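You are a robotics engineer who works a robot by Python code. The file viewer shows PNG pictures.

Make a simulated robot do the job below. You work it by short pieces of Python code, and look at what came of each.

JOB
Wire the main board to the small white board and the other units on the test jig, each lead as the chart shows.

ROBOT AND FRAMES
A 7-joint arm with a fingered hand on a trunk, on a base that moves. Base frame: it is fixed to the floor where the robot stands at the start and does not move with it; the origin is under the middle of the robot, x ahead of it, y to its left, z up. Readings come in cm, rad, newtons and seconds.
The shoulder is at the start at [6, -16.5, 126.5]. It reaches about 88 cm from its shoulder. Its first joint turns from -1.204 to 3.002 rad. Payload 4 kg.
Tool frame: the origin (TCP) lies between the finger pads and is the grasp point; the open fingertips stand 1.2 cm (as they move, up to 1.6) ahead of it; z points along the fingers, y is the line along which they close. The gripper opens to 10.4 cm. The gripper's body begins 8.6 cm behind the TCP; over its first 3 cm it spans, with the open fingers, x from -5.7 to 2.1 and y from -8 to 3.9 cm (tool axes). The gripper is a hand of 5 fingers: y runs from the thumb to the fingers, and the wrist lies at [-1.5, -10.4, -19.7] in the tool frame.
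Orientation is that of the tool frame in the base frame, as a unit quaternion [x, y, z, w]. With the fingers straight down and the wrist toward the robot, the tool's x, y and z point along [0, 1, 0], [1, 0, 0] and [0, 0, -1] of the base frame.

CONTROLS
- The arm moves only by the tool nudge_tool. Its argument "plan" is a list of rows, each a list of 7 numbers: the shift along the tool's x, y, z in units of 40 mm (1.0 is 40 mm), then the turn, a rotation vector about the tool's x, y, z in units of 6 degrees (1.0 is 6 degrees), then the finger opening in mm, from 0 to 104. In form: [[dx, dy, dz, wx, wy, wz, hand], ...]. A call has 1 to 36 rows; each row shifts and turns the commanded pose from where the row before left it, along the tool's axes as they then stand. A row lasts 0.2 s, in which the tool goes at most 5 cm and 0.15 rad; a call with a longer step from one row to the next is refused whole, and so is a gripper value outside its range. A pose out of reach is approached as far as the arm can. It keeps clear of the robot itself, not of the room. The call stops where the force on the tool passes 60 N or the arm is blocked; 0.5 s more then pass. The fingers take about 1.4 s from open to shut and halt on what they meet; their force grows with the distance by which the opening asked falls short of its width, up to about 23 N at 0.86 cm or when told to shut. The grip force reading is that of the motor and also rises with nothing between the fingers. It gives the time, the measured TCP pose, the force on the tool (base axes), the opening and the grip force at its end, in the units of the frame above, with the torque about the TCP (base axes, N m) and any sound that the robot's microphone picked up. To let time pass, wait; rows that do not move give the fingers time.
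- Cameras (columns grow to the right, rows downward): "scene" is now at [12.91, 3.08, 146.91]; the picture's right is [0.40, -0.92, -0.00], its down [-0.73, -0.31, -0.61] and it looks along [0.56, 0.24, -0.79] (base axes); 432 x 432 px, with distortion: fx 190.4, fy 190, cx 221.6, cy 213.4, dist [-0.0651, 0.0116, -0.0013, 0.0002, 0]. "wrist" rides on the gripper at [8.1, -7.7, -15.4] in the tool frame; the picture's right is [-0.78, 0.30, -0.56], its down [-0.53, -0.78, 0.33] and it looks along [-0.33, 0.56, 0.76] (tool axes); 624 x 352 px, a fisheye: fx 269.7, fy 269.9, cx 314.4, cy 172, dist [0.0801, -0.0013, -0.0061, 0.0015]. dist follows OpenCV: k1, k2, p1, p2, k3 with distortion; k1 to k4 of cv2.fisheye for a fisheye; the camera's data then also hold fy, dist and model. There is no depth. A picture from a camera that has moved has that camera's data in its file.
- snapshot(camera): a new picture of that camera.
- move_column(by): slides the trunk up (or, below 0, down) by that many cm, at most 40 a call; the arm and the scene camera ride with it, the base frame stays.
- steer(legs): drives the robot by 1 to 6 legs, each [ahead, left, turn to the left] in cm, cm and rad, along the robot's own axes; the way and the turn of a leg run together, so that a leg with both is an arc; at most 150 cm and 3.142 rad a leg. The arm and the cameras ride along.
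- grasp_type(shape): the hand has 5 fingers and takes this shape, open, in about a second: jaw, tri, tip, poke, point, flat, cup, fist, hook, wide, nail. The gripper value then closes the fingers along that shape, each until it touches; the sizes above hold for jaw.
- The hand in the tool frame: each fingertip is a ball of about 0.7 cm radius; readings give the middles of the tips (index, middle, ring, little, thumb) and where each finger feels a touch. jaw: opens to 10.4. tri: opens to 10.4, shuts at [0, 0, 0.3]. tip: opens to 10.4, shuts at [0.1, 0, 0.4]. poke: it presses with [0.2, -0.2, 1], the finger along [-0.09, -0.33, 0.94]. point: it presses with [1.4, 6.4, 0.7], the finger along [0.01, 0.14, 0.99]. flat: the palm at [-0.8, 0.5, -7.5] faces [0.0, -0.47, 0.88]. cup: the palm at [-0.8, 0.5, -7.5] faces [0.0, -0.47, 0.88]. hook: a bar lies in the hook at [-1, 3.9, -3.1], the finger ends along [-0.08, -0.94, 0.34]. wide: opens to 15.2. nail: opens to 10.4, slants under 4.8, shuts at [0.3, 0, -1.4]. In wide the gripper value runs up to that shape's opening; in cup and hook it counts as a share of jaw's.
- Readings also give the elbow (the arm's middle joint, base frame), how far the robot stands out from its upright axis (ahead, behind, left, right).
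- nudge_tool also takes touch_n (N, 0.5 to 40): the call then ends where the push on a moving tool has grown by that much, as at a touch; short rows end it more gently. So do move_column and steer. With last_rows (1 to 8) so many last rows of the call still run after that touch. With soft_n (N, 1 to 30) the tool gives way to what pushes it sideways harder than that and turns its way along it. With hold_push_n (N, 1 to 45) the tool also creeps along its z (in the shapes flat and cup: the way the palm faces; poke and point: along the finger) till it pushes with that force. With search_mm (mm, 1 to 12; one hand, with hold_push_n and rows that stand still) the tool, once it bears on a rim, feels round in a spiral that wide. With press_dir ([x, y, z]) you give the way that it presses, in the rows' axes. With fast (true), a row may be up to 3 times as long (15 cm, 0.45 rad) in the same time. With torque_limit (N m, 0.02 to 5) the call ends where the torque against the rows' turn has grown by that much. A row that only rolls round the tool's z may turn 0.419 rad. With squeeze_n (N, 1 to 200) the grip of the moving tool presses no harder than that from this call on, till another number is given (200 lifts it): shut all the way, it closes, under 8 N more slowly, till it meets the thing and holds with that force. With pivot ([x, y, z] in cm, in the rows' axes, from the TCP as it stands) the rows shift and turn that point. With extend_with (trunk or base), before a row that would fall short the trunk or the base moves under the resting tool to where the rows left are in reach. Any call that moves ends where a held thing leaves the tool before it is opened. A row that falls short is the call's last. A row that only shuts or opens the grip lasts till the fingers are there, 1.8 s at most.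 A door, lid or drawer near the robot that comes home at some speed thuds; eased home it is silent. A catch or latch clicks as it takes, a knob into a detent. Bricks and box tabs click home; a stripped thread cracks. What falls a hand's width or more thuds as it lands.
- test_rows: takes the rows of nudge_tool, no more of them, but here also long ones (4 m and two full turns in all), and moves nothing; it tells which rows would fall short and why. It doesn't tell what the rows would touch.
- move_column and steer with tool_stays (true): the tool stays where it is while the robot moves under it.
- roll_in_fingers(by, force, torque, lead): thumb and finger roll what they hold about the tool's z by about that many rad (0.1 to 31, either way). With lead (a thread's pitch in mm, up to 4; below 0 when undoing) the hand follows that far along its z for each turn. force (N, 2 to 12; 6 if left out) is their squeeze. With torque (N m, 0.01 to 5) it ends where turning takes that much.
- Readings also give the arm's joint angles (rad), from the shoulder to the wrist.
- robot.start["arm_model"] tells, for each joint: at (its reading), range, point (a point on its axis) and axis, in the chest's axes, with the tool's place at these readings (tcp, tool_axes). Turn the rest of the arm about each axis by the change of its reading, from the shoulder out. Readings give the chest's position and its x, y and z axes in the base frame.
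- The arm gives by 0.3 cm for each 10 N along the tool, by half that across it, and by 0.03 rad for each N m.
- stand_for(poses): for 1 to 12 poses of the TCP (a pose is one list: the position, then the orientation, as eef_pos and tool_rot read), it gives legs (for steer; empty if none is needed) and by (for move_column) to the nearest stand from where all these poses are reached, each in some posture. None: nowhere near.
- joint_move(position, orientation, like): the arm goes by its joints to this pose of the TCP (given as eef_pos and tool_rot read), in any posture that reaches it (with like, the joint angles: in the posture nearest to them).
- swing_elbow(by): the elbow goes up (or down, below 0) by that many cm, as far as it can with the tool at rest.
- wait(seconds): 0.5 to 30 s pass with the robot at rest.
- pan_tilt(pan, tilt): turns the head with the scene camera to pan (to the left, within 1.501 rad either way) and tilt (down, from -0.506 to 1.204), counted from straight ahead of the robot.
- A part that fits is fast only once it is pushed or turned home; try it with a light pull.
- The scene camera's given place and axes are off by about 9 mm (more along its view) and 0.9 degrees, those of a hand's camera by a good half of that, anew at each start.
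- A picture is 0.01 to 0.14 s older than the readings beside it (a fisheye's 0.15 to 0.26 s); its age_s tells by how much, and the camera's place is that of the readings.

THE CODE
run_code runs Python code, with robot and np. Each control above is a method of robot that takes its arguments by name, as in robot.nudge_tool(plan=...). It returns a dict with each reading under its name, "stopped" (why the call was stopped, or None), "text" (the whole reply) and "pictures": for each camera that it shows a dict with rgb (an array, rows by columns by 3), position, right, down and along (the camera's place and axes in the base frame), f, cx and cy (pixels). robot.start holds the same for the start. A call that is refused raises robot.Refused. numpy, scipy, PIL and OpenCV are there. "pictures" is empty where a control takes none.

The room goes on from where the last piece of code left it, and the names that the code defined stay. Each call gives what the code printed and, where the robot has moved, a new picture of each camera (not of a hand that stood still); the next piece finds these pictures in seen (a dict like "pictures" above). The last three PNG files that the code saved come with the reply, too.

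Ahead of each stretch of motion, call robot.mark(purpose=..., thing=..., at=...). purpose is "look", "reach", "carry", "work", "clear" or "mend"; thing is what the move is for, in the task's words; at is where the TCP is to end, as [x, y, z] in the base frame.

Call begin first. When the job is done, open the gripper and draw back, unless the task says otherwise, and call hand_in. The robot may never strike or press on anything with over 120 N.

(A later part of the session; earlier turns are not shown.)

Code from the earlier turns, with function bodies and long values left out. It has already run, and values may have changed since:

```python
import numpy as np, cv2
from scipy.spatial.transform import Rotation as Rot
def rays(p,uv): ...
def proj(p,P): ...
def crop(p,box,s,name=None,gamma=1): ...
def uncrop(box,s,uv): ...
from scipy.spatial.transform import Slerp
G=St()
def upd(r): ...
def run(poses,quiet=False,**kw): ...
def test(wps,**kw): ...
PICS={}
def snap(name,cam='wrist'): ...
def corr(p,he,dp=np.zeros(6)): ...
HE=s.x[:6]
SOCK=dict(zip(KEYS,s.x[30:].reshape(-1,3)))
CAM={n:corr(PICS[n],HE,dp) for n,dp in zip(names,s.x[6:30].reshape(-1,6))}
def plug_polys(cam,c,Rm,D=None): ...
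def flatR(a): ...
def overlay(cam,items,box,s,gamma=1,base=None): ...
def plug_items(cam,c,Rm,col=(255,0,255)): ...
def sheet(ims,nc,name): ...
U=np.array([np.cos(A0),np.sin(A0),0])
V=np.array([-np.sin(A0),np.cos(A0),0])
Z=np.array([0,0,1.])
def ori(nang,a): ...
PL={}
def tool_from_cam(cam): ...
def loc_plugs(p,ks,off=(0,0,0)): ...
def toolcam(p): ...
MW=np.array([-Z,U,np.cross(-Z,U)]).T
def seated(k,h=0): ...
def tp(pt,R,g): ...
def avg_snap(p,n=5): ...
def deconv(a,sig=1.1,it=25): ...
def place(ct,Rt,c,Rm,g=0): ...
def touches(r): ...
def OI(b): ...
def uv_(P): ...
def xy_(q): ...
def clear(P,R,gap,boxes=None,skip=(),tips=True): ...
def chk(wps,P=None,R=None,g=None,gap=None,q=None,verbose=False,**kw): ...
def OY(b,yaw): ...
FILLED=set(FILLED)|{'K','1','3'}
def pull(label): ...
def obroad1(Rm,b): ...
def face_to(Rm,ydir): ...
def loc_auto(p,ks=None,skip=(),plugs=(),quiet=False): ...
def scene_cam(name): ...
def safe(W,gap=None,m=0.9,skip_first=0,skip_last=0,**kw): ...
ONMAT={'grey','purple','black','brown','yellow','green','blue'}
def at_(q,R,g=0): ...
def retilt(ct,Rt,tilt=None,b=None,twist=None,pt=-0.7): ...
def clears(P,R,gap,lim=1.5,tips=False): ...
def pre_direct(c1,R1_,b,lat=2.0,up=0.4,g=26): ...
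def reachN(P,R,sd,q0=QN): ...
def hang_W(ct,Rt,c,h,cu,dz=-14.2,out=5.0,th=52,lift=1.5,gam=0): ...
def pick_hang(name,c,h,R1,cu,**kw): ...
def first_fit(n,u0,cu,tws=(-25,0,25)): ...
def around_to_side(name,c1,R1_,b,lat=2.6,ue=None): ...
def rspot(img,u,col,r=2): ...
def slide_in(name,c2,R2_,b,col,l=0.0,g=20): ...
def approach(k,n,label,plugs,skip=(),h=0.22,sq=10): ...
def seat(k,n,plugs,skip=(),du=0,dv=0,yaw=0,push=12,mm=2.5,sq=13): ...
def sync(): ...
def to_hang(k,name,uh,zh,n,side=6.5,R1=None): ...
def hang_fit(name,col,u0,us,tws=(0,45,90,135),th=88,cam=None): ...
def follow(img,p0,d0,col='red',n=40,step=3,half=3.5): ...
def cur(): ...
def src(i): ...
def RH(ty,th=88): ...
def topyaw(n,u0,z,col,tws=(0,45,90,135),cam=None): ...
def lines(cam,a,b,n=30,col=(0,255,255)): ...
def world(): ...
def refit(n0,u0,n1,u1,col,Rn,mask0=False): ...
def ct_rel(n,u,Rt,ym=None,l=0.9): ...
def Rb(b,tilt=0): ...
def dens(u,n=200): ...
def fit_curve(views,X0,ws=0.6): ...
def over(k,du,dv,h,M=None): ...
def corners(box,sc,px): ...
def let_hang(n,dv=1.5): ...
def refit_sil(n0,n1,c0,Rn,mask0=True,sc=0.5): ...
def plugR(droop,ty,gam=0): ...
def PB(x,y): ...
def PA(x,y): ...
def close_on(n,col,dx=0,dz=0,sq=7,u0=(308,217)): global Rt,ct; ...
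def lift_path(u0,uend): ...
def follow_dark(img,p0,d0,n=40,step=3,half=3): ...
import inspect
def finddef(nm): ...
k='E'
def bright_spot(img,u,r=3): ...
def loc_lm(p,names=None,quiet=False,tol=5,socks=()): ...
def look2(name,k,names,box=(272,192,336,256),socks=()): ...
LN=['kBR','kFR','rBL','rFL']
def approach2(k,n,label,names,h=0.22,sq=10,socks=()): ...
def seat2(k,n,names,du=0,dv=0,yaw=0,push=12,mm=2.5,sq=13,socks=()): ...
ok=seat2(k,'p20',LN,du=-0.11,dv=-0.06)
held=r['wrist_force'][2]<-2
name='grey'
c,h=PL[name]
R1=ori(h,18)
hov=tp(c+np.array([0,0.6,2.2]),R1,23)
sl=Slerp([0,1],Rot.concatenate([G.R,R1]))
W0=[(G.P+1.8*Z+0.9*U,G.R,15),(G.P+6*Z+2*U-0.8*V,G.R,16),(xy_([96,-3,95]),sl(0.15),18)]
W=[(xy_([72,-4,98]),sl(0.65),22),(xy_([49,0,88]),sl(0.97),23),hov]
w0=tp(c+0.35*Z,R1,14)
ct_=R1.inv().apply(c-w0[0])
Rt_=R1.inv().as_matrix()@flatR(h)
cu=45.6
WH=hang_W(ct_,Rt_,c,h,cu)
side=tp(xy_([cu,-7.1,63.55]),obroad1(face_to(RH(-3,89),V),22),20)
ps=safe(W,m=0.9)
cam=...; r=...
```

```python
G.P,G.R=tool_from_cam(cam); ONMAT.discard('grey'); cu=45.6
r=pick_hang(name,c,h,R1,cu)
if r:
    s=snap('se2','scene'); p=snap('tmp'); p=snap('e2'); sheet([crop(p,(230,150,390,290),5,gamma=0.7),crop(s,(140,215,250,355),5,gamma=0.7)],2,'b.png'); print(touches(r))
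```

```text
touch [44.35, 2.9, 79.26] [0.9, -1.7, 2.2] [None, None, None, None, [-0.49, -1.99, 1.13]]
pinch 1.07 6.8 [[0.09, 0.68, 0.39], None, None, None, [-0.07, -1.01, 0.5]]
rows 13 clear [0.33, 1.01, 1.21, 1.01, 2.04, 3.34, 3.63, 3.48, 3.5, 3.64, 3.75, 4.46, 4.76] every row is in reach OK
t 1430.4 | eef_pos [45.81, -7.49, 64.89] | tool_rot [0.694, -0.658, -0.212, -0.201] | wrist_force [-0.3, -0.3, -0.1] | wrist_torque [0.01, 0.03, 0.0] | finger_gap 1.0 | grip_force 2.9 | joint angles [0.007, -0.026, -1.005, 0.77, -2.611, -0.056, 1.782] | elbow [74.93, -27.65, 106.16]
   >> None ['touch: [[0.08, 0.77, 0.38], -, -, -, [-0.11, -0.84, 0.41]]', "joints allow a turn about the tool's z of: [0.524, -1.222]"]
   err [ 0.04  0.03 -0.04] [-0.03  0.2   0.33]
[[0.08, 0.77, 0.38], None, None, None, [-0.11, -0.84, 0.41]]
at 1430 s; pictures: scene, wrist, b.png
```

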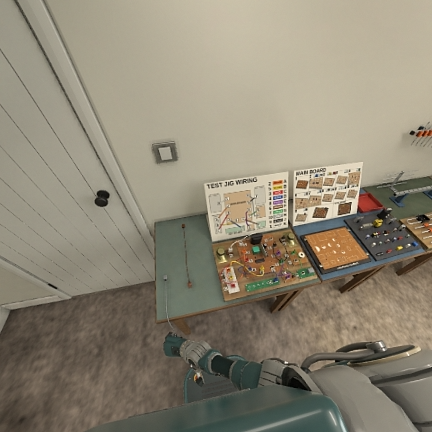

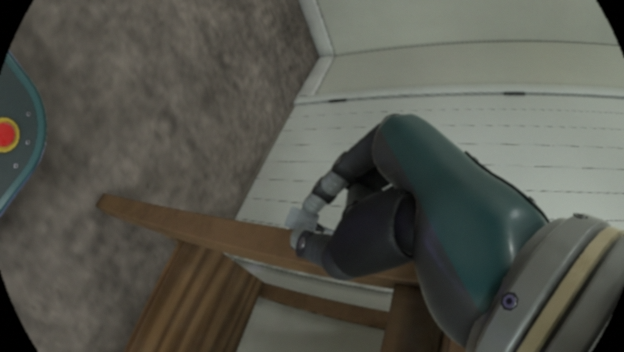

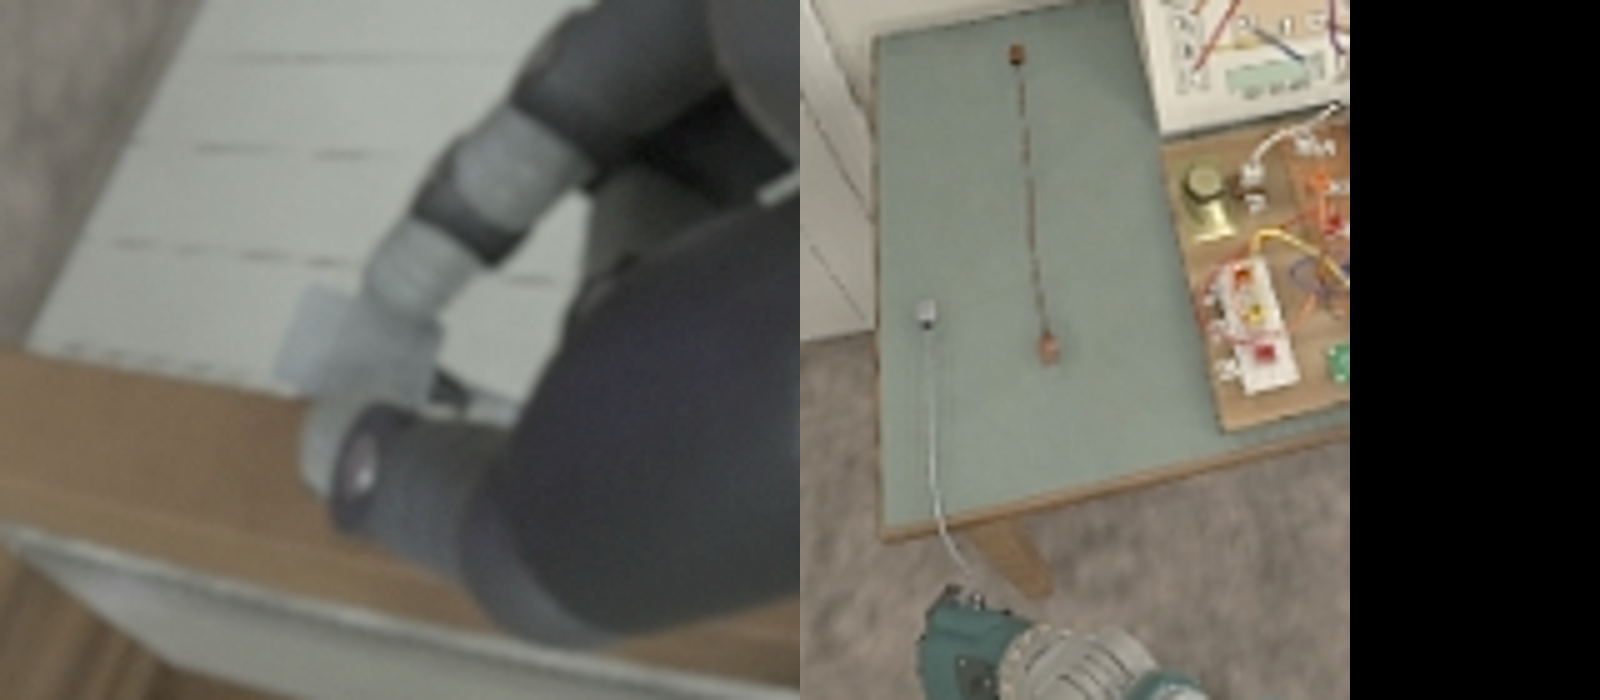

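```python
p=let_hang('e3'); crop(deconv(avg_snap(p,5),it=8),(270,195,350,255),12,'b.png',gamma=0.8)
```

```text
(3.46, 'slab', [-4.2, 2.0, -8.0])
t 1432.9 | eef_pos [45.59, -6.07, 64.56] | tool_rot [0.695, -0.658, -0.211, -0.2] | wrist_force [-0.4, 0.1, 0.1] | wrist_torque [-0.01, -0.01, 0.0] | finger_gap 2.67 | grip_force 0.0 | joint angles [0.077, -0.031, -1.105, 0.705, -2.417, -0.091, 1.703] | elbow [74.7, -25.64, 106.33]
   >> None ["joints allow a turn about the tool's z of: [0.524, -1.047]"]
   err [-0.15 -0.08 -0.03] [-0.18 -0.03  0.08]
scene shift [-0.4 -0.4]
at 1433 s; pictures: scene, wrist, a.png, b.png
```

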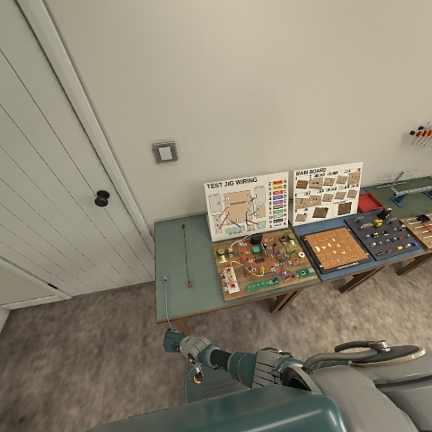

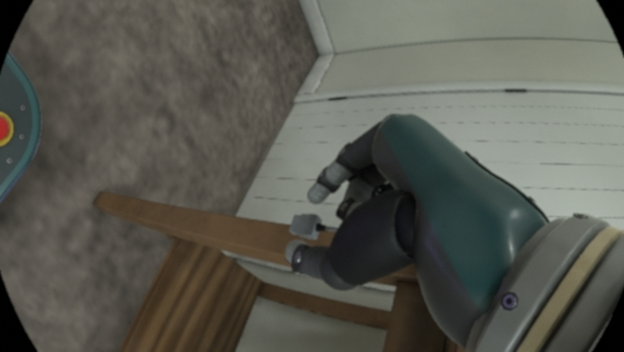

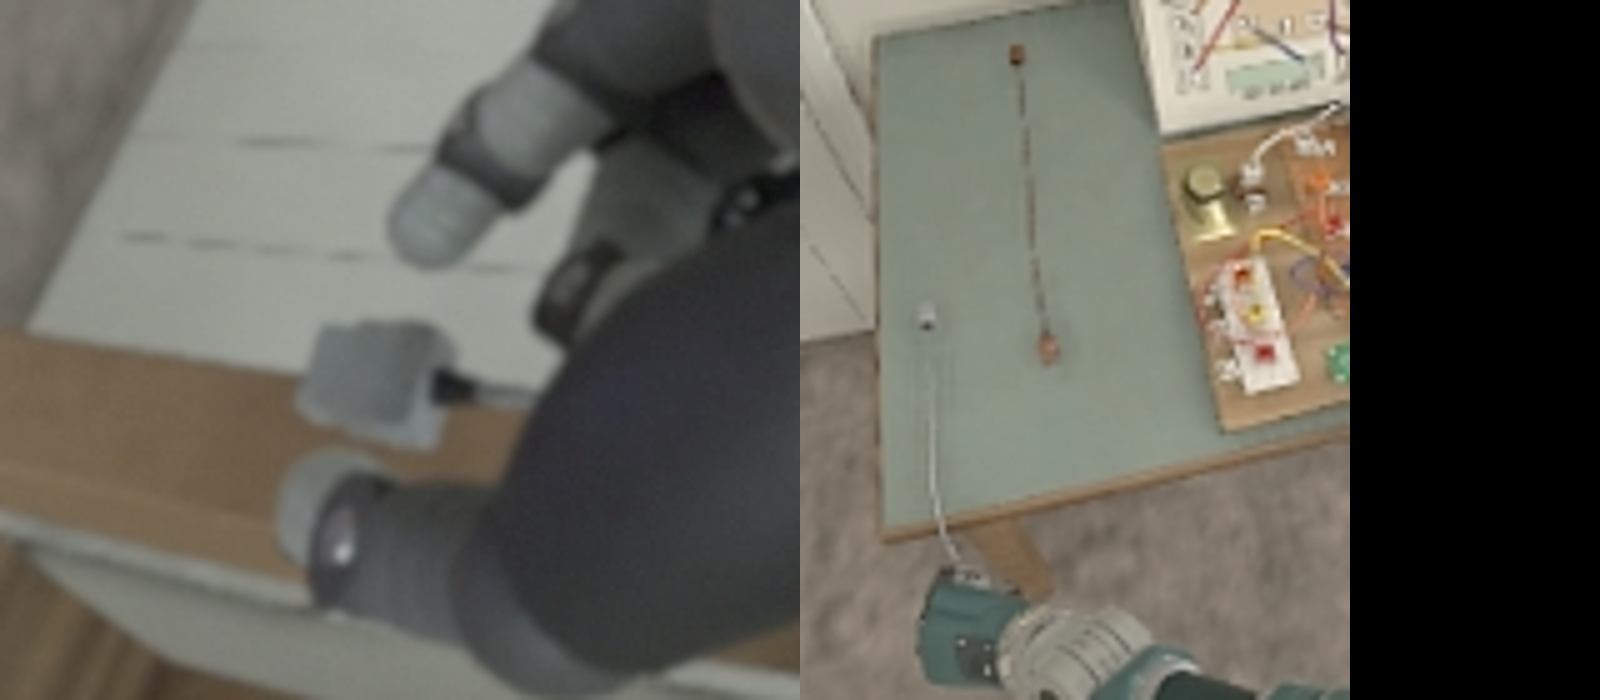

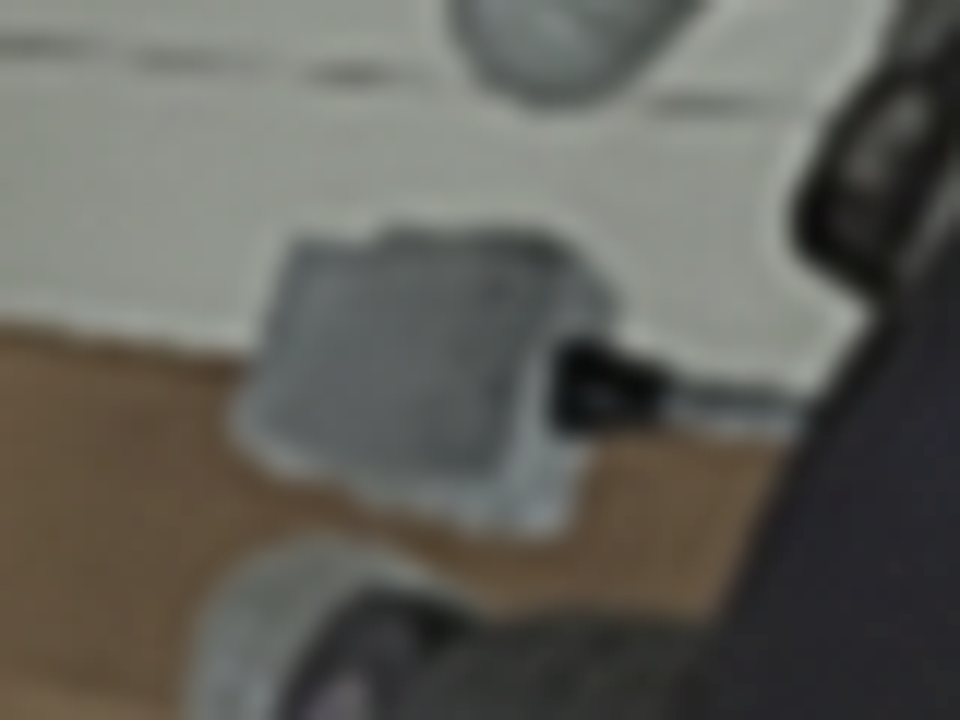

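```python
p=PICS['e3']; cam=corr(p,HE); cam['rgb']=avg_snap(p,3).astype(np.uint8); CAM['e3']=cam
d=rays(cam,(319.8,227.3))[0]; X=cam['position']+d*(cu-0.35-cam['position']@U)/(d@U); print(uv_(X-0.9*Z)); q=uv_(X-0.9*Z)
sync(); Rn=face_to(RH(-3,89),V); r=around_to_side('grey',xy_([q[0]+0.15,-7.1,q[2]]),Rn,25)
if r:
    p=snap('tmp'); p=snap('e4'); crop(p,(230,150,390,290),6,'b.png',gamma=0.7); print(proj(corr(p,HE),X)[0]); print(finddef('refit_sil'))
```

```text
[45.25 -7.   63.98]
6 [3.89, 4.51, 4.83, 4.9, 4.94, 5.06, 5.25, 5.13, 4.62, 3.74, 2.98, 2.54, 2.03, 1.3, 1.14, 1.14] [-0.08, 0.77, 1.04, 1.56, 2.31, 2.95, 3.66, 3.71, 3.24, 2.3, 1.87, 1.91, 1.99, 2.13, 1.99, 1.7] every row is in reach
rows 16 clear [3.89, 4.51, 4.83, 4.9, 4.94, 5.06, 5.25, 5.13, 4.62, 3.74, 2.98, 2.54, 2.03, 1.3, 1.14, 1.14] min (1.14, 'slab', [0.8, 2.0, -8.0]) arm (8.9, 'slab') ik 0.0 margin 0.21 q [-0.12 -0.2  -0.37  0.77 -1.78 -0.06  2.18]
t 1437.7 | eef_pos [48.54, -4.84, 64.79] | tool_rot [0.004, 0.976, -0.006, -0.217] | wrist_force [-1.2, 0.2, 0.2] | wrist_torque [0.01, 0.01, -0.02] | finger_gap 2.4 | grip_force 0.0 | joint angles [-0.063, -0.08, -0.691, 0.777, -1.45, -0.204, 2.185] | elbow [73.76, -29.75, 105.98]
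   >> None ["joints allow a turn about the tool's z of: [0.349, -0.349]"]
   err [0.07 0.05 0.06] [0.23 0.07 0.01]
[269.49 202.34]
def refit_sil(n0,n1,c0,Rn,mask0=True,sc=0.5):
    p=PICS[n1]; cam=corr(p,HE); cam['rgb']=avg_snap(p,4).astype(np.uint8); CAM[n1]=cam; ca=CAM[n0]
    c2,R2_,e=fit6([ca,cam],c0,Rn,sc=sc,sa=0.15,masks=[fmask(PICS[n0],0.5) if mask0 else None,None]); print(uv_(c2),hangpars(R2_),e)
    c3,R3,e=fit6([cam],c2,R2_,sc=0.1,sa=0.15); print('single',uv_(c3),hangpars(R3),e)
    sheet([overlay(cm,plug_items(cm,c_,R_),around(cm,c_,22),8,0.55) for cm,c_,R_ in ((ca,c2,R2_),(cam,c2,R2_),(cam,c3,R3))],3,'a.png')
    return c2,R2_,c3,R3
at 1438 s; pictures: scene, wrist, b.png
```

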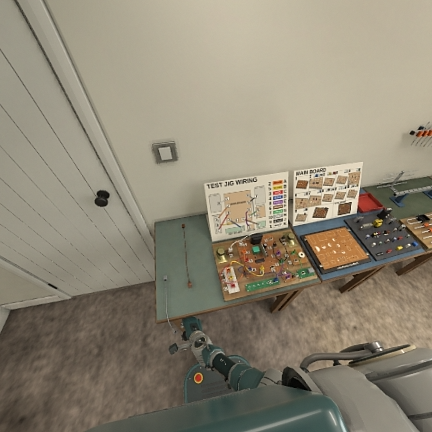

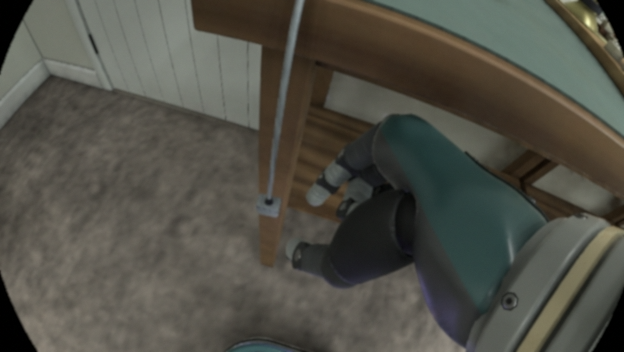

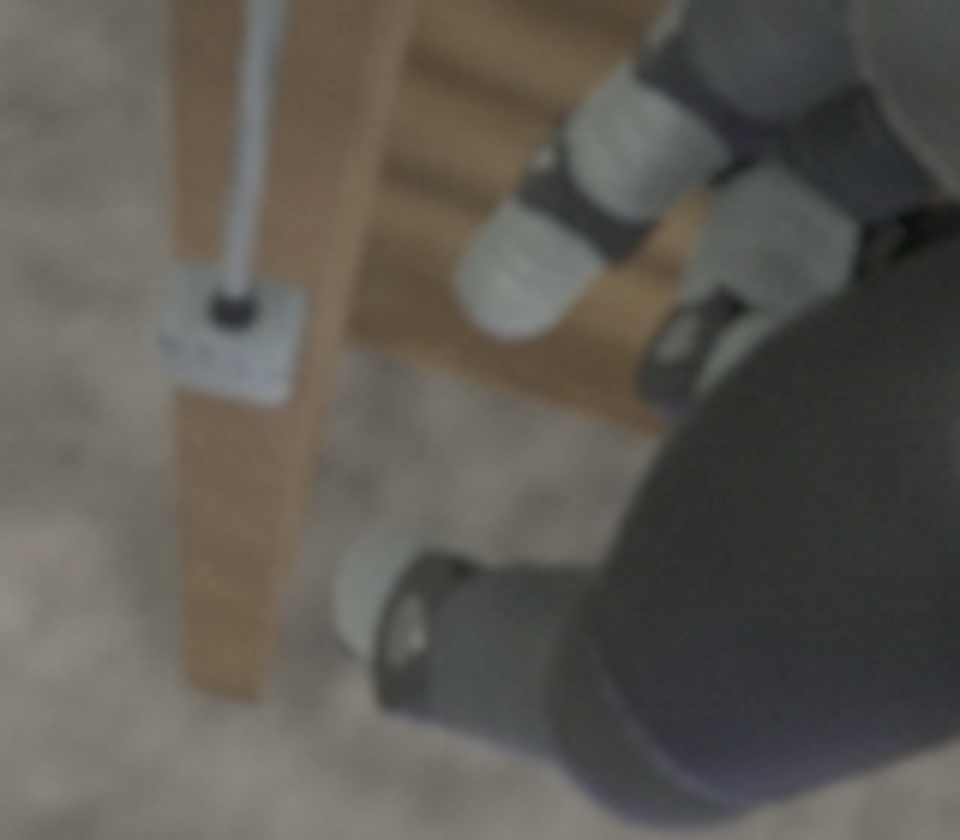

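```python
c2,R2_,c3,R3=refit('e3',(319.8,227.3),'e4',(268.3,201.5),'grey',face_to(RH(3,89),V),mask0=True)
```

```text
[319.67 226.95] [268.49 201.72] [45.18 -6.96 63.93] [array([ 0. , -0.2]), array([ 0.3, -0. ])]
[45.15 -6.78 63.87] droop 86 gam 166 t-yaw 2 t_z -0.06 5.810453477839929
single [45.13 -6.78 63.86] droop 88 gam -128 t-yaw 4 t_z -0.02 4.243128818230088
at 1438 s; pictures: a.png
```

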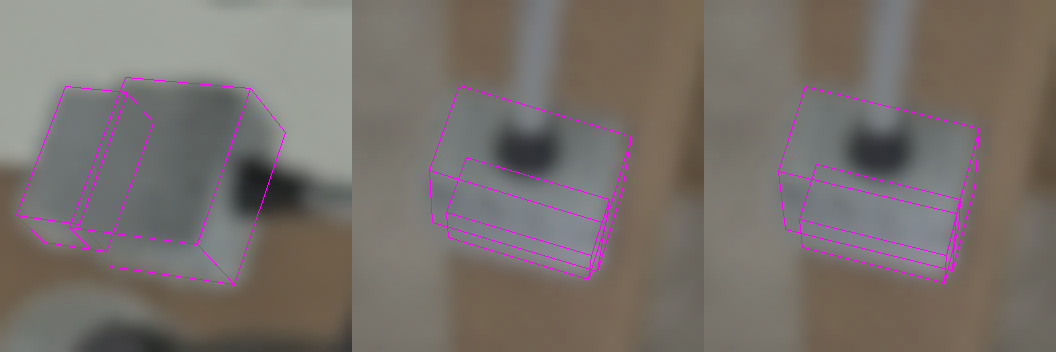

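```python
c2=xy_([45.14,-6.85,63.87]); R2_=face_to(RH(0,89),V); print(clears(*tp(c2,obroad1(R2_,22),20)))
out=slide_in('e5',c2,R2_,22,'grey',l=-0.1)
if out:
    ct,Rt=out; u=rspot(avg_snap(PICS['e5'],3),(307,216),'grey',4); print(u,ct_rel('e5',u,Rt))
```

```text
{'slab': (1.18, [0.7, 1.2, -8.5]), 'leg1': (1.13, [0.6, 3.3, -3.4])}
rows 6 clear [1.09, 1.08, 1.08, 1.09, 1.09, 1.09] every row is in reach OK
t 1439.4 | eef_pos [45.65, -4.6, 64.43] | tool_rot [-0.02, 0.982, -0.013, -0.189] | wrist_force [0.7, 0.0, 1.1] | wrist_torque [-0.02, -0.01, -0.01] | finger_gap 2.04 | grip_force 0.0 | joint angles [0.044, -0.115, -0.901, 0.66, -1.274, -0.305, 2.149] | elbow [71.87, -26.37, 106.58]
   >> None ["joints allow a turn about the tool's z of: [0.175, -0.349]"]
   err [0.07 0.04 0.1 ] [-0.02 -0.19 -0.16]
ct [ 0.18 -0.16  0.57] pin in plug [-0.1   0.22 -0.09]
[305.24 217.17] (array([ 0.12, -0.12,  0.65]), array([-0.24,  0.22, -0.  ]))
at 1439 s; pictures: scene, wrist, a.png
```

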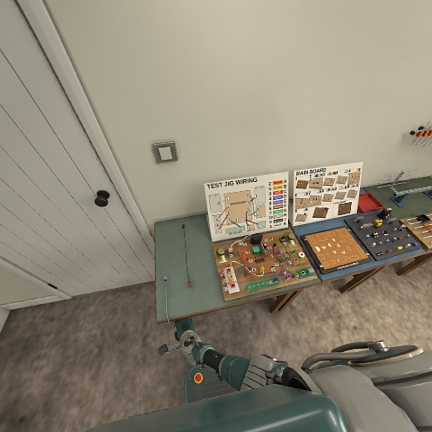

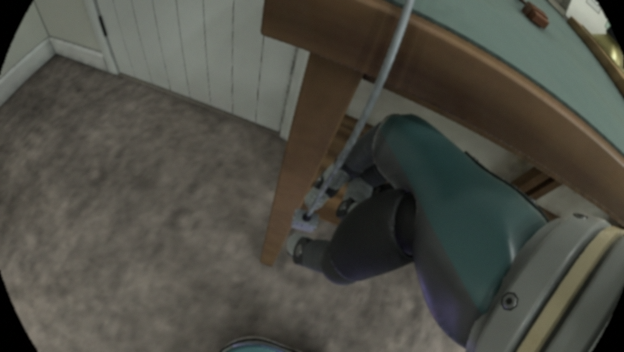

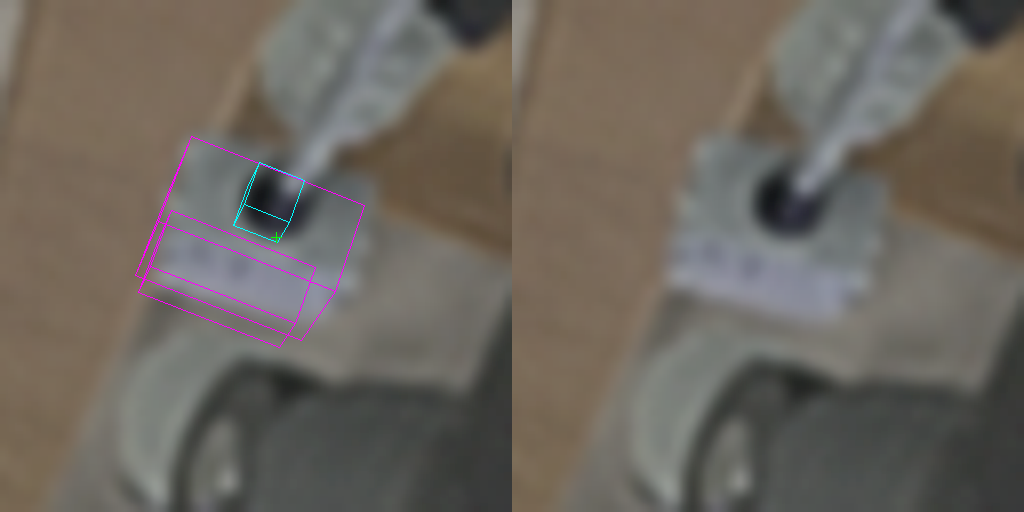

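```python
Rt=Rb(23.5); close_on('e6','grey',dx=0.08,dz=0.0)
```

```text
t 1441.1 | eef_pos [45.52, -4.59, 64.31] | tool_rot [-0.02, 0.982, -0.013, -0.189] | wrist_force [-0.5, 0.1, 0.1] | wrist_torque [-0.03, 0.01, 0.0] | finger_gap 0.57 | grip_force 7.5 | joint angles [0.058, -0.108, -0.946, 0.656, -1.248, -0.321, 2.168] | elbow [72.21, -26.14, 106.83]
   >> None ['touch: [[0.13, 0.54, 0.38], -, -, -, [0.09, -0.5, 0.29]]', "joints allow a turn about the tool's z of: [0.349, -0.349]"]
[[0.09, 1.1, 0.33], [-0.77, -0.4, -5.15], [-2.52, -0.7, -6.05], [-3.57, -0.79, -6.54], [0.01, -0.94, 0.26]]
[307.78 217.11] ct [-0.17  0.08  0.84] pin in plug [-0.59  0.01  0.  ] b 23.5 tilt -1.7 twist 3.2
at 1441 s; pictures: scene, wrist, a.png
```

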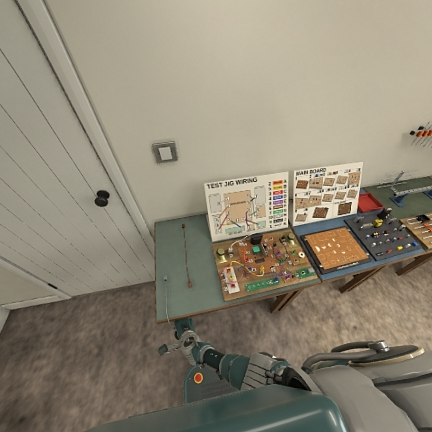

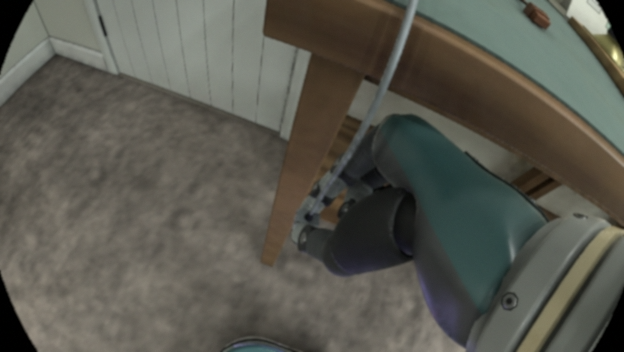

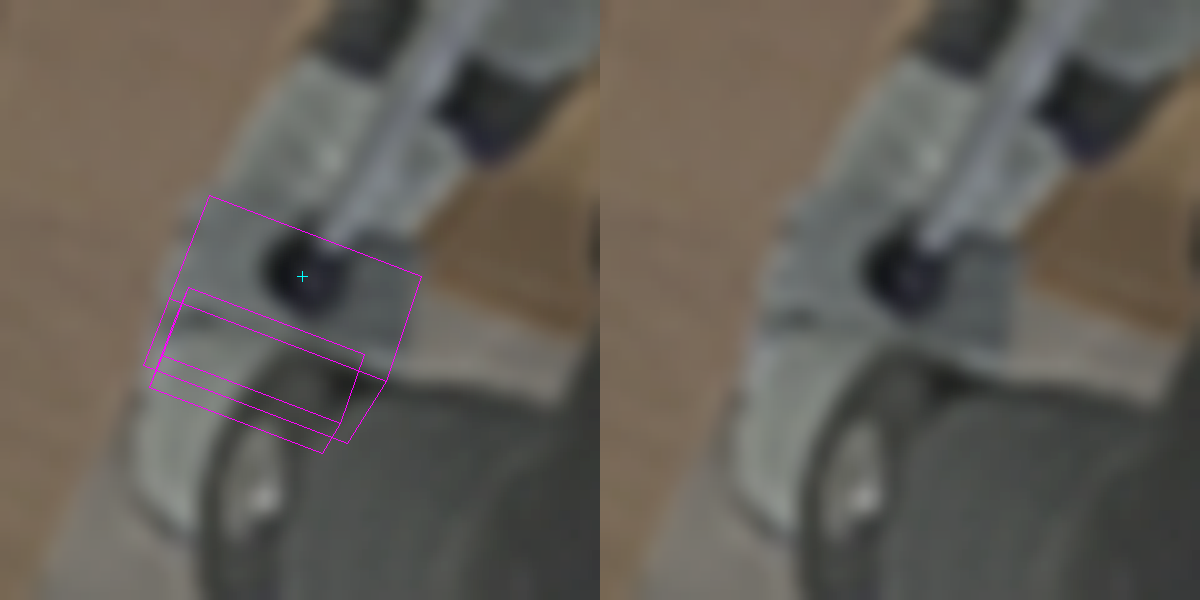

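```python
p=PICS['e6']; img=avg_snap(p,10); d=deconv(img,it=12); tc=toolcam(p); box=(284,196,332,244); ims=[]
for tw in (6,11,16):
    R_=retilt(ct,Rb(23.5),tilt=-2,twist=tw)[1]; c_,pp=ct_rel('e6',(308.0,216.6),R_); print(tw,c_,pp)
    ims.append(overlay(tc,[((255,0,255),uv) for l,uv in plug_polys(tc,c_,R_) if l>1],box,10,1,base=np.clip((d.astype(float)-20)*2.2,0,255).astype(np.uint8)))
ims.append(crop(np.clip((d.astype(float)-20)*2.2,0,255).astype(np.uint8),box,10)); sheet(ims,4,'a.png')
```

```text
6 [-0.16  0.08  0.82] [-0.56  0.01  0.02]
11 [-0.16  0.08  0.82] [-0.56  0.01  0.02]
16 [-0.16  0.08  0.82] [-0.56  0.01  0.02]
at 1441 s; pictures: a.png
```

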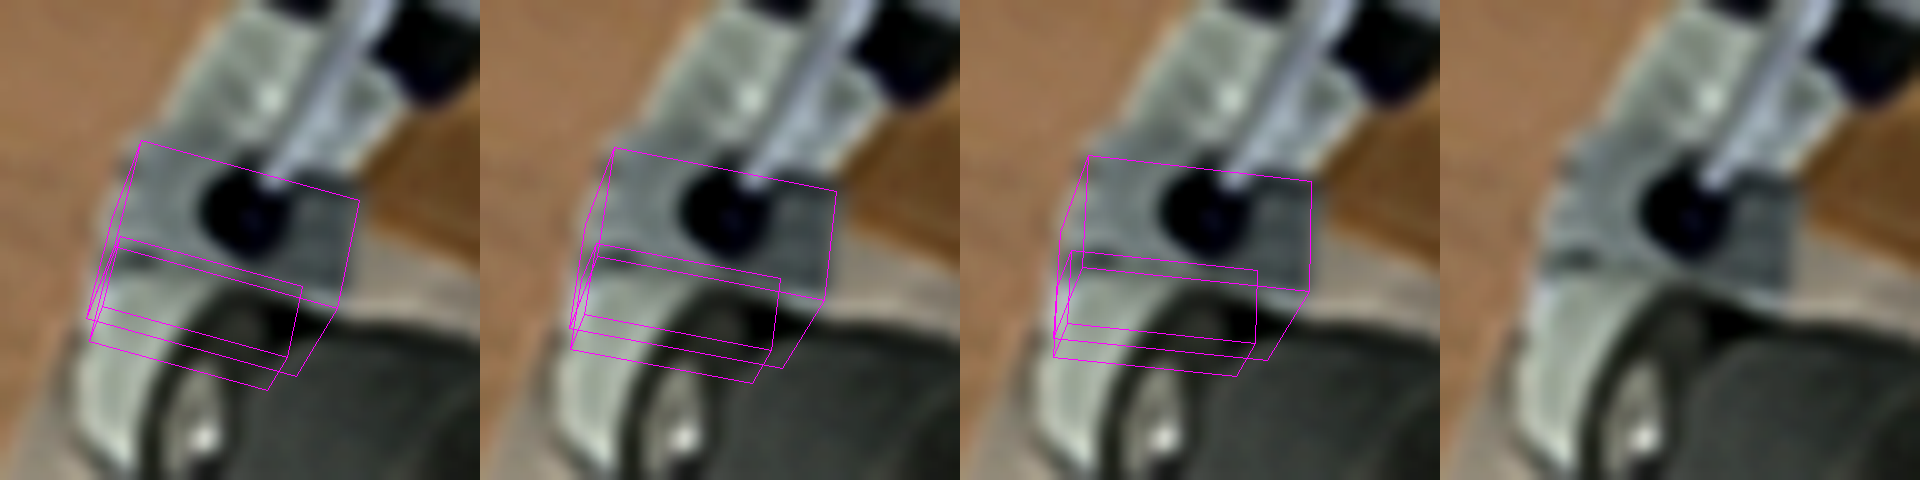

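```python
Rt=retilt(ct,Rb(23.5),tilt=-2,twist=11)[1]; ct=np.array([-0.09,0.02,0.69]); k='H'; sync()
print('H',clears(*place(ct,Rt,seated(k),MW),lim=1.6))
for b in (18,22,26,30,34): print('10',b,clears(*tp(SOCK['10']+0.9*Z,OI(b),7),lim=1.5))
for u_,z_ in ((103,65),(106,65),(109,65.5),(112,67)):
    print('u',u_)
    for ty in (70,78,86):
        print(' ',ty,[(b,)+clear(*tp(xy_([u_,-6.6,z_]),obroad1(face_to(RH(ty,89),V+2*U),b),20))[:2] for b in (22,26,30,34)])
    for ty in (20,30,40):
        print(' ',ty,[(b,)+clear(*tp(xy_([u_,-6.6,z_]),obroad1(face_to(RH(ty,89),V),b),20))[:2] for b in (15,22,30)])
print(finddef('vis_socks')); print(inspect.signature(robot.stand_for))
for u_,z_ in ((109,65.5),(112,67)):
    w=tp(xy_([u_,-6.6,z_]),obroad1(face_to(RH(76,89),V+2*U),25),20); print(robot.stand_for(poses=[list(w[0])+list(w[1].as_quat())]))
```

```text
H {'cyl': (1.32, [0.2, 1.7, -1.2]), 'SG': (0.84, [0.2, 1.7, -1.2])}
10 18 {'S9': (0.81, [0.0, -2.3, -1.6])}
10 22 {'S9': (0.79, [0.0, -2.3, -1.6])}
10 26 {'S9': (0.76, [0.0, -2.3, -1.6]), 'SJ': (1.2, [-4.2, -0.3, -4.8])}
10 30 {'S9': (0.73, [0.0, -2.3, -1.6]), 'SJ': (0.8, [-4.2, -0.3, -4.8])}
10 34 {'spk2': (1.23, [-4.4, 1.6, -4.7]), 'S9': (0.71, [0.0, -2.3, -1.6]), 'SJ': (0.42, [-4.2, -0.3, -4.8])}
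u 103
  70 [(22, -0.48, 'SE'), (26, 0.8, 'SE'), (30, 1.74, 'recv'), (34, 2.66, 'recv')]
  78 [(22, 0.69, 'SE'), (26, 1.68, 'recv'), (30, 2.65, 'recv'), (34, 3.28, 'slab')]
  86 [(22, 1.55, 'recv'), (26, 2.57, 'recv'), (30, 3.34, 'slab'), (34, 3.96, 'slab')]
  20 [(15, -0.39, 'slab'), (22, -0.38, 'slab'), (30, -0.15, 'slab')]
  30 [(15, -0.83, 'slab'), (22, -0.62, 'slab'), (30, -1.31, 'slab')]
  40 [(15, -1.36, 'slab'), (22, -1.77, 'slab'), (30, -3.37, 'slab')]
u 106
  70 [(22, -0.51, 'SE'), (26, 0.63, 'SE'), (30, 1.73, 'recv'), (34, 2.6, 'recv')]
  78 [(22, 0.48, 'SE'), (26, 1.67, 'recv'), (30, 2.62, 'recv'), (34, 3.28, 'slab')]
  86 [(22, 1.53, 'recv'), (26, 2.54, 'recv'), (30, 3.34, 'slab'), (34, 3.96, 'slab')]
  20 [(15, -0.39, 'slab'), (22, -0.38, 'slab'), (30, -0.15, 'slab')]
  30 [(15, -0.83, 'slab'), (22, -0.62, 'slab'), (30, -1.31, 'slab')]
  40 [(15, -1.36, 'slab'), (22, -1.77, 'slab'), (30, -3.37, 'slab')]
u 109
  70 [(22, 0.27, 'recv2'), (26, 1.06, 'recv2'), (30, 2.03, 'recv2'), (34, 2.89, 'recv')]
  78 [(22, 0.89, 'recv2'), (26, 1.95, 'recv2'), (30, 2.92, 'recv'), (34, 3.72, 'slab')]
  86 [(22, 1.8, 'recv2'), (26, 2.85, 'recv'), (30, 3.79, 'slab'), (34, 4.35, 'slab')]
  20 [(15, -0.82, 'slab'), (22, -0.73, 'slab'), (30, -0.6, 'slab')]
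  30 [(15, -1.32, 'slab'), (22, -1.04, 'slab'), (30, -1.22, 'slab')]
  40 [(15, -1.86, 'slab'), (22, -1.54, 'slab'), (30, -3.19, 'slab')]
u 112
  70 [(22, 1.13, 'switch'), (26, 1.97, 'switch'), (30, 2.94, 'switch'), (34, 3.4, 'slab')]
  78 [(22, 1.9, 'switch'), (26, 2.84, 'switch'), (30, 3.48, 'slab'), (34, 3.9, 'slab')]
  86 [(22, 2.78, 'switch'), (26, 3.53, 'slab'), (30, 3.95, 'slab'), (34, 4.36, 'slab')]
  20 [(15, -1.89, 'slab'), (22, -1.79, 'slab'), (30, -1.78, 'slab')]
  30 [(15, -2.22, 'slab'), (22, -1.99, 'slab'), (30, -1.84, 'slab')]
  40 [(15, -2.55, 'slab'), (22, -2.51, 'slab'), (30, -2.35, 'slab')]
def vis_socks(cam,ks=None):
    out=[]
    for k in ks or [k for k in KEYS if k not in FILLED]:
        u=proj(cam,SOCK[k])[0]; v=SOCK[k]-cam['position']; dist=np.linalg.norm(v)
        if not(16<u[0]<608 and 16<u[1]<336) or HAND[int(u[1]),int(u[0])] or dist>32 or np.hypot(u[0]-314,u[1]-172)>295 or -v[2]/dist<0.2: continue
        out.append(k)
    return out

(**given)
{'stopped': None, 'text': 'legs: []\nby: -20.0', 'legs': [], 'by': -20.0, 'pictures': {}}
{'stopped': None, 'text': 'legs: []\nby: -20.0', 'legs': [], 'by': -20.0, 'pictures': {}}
at 1441 s; pictures: scene, wrist
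```

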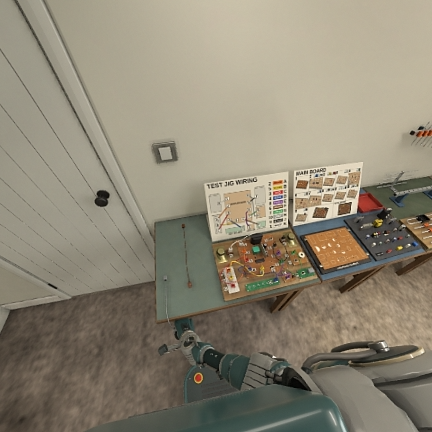

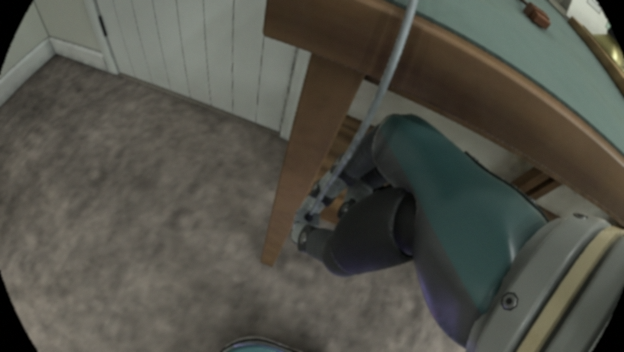

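```python
u0=45.2; ps=None
for top,yaw in (((u0+1.5,-15,100),0),((u0+2,-14,98),0),((u0+2,-14,98),-15)):
    W=[(G.P-3*V+0.6*Z,G.R,0),(xy_([u0+0.5,-13,78]),OI(28),0),(xy_(top),OI(33),0),(xy_([62,-18.5,92]),OY(33,yaw*0.5),0),(xy_([82,-18,88]),OY(33,yaw),0),at_([98,-14,86],OY(30,yaw)),at_([110,-9.5,88],OY(28,yaw))]
    ps=safe(W,gap=7,v=3.3,m=1.0,acc=3); chk(W,gap=7)
    if ps: break
if ps:
    robot.mark(purpose="carry",thing="grey lead, near plug, to socket H",at=place(ct,Rt,seated(k,1.4),MW)[0].tolist())
    r=run(ps,touch_n=8); print(r['fingertips']); r=upd(robot.wait(seconds=1.0)); p=snap('tmp'); p=snap('e7'); s=snap('se7','scene'); sheet([crop(p,(200,60,400,300),4,gamma=0.7),crop(s,(230,220,370,350),7,gamma=0.7)],2,'b.png')
```

```text
rows 36 clear [1.26, 1.61, 1.82, 2.66, 3.41, 4.18, 5.72, 8.05, 9, 9, 9, 9, 9, 9, 9, 9, 9, 9, 9, 9, 9, 9, 9, 9, 9, 9, 9, 9, 9, 9, 9, 9, 9, 9, 8.74, 8.64] every row is in reach OK
rows 33 clear [1.35, 1.53, 2.36, 3.19, 3.99, 5.36, 7.77, 9, 9, 9, 9, 9, 9, 9, 9, 9, 9, 9, 9, 9, 9, 9, 9, 9, 9, 9, 9, 9, 9, 9, 9, 8.8, 8.64] min (1.35, 'slab', [0.8, 2.0, -8.0]) arm (8.9, 'slab') ik 0.0 margin 0.2 q [-0.53  1.09  0.01  1.12 -0.69  0.82  2.02]
t 1483.5 | eef_pos [110.57, -4.44, 88.77] | tool_rot [-0.022, 0.97, -0.006, -0.243] | wrist_force [0.8, -0.4, -0.9] | wrist_torque [0.01, -0.04, 0.0] | finger_gap 0.43 | grip_force 6.5 | joint angles [-0.578, 1.059, 0.101, 1.166, -0.782, 0.824, 2.075] | elbow [107.48, -35.78, 125.18]
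   >> None ['touch: [[0.07, 0.52, 0.43], -, -, -, [0.1, -0.46, 0.25]]', "joints allow a turn about the tool's z of: [0.698, -0.873]"]
   err [-0.   -0.11  0.12] [-0.06  0.13 -0.08]
[[0.05, 0.83, 0.42], [-0.78, -0.29, -5.85], [-2.45, -0.45, -6.58], [-3.7, -0.48, -7.06], [0.07, -0.98, 0.29]]
at 1485 s; pictures: scene, wrist, b.png
```

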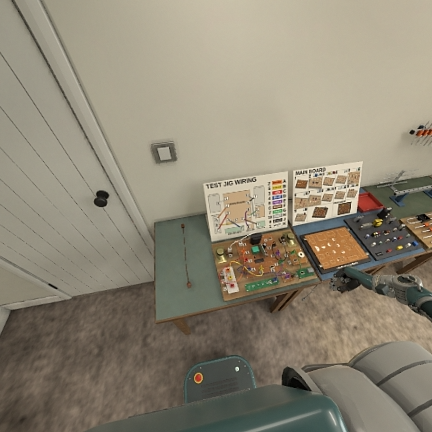

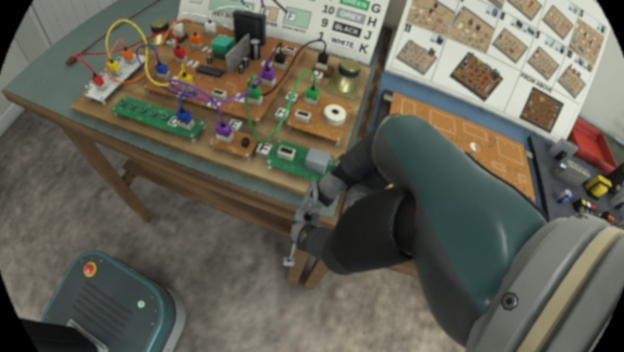

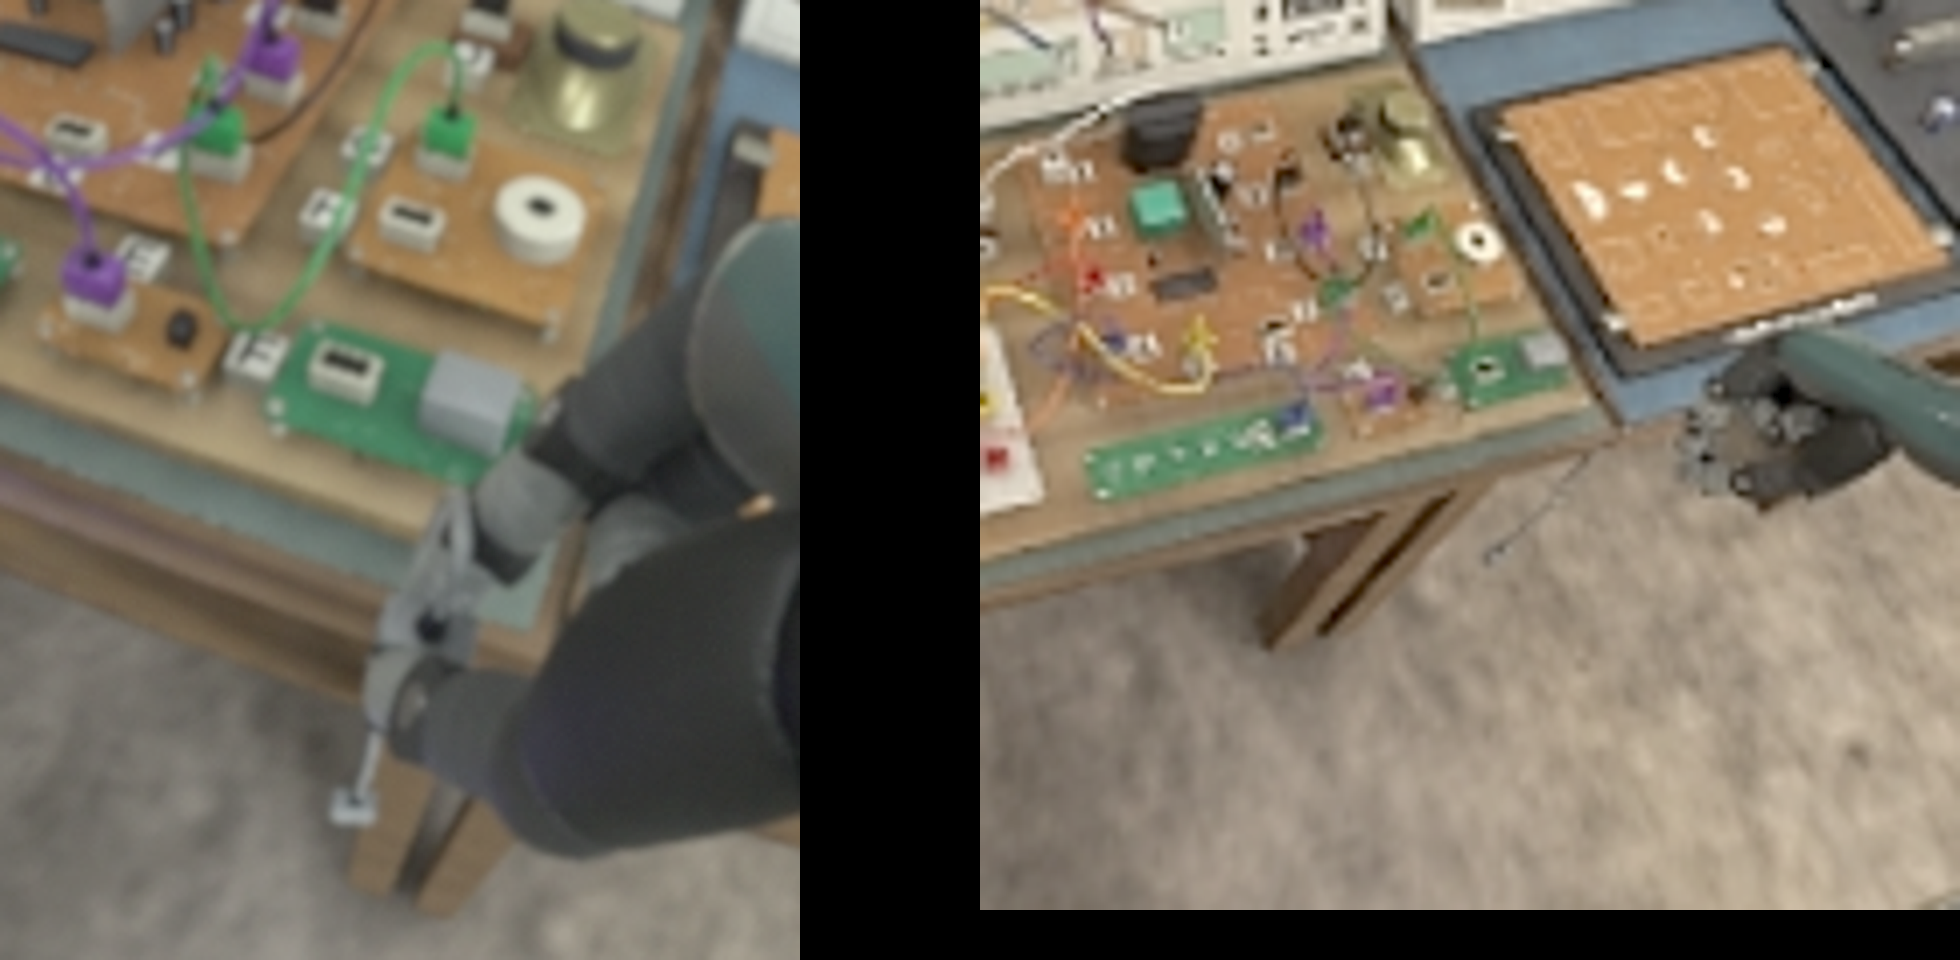

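```python
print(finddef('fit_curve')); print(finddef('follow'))
ce7=loc_auto(PICS['e7'],ks=['H','F']); cp13=loc_auto(PICS['p13'],ks=['H','F']); se7=scene_cam('se7')
ua=uncrop((200,60,400,300),4,[(452,105),(460,70),(445,48),(415,55),(388,90),(367,150),(345,210),(315,265),(280,310),(248,326),(220,305),(198,250),(187,190)])
ub=[(55,45),(47,30),(41,17),(52,15),(75,27),(98,45),(115,70),(124,95),(122,117),(105,135),(70,150),(30,157)]
us=uncrop((230,220,370,350),7,[(440,222),(450,205),(468,222),(480,262),(492,300),(495,335),(478,365)])
X0=np.array([xy_(q) for q in [[104.9,10.8,83],[104.9,10.8,84.5],[104.8,10,86],[104.6,8.5,86.3],[104.3,6.5,85.3],[103.8,4,83.5],[103,2,82],[101.5,1.3,81.5],[99.5,3,82],[98.2,5.5,84]]])
XG,cst=fit_curve([(ce7,dens(ua,40),1),(cp13,dens(np.array(ub,float),40),1),(se7,dens(us,12),0.5)],X0,ws=0.4); print(cst); print(uv_(XG).round(1)[::2])
sheet([overlay(ce7,[((0,255,255),[q]) for q in proj(ce7,XG)],(230,55,340,165),6,0.8),overlay(cp13,[((0,255,255),[q]) for q in proj(cp13,XG)],(0,5,165,170),4,0.8)],2,'a.png')
```

```text
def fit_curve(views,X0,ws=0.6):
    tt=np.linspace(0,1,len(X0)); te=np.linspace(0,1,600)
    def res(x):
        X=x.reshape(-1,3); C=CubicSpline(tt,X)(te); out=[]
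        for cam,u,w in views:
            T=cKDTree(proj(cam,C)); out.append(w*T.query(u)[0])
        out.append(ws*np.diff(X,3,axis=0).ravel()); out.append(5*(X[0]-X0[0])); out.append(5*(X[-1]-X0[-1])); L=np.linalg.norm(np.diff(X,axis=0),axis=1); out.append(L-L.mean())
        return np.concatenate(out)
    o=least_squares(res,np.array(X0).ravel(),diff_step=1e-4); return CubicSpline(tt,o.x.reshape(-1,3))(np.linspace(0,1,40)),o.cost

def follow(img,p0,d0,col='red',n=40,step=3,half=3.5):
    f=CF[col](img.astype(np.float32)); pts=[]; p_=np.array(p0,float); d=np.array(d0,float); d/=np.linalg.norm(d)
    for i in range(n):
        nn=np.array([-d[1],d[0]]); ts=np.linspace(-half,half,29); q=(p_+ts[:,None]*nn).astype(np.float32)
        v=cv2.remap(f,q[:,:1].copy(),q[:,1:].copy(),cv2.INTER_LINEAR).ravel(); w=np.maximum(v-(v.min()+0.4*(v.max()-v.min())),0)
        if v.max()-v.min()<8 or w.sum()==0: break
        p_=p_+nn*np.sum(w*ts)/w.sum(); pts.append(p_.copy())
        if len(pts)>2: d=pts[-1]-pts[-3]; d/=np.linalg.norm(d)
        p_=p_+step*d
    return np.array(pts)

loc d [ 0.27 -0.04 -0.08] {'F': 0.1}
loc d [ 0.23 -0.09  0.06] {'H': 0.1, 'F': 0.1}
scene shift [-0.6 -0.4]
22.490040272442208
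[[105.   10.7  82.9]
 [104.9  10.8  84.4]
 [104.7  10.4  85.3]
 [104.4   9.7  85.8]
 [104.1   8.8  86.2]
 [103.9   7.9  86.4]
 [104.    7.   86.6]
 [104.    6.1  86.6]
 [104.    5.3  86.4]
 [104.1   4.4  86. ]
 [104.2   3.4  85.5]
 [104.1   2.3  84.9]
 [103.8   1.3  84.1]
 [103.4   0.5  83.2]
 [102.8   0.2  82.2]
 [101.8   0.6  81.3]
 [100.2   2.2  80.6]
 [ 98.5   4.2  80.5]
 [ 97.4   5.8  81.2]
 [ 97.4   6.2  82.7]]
at 1485 s; pictures: a.png
```

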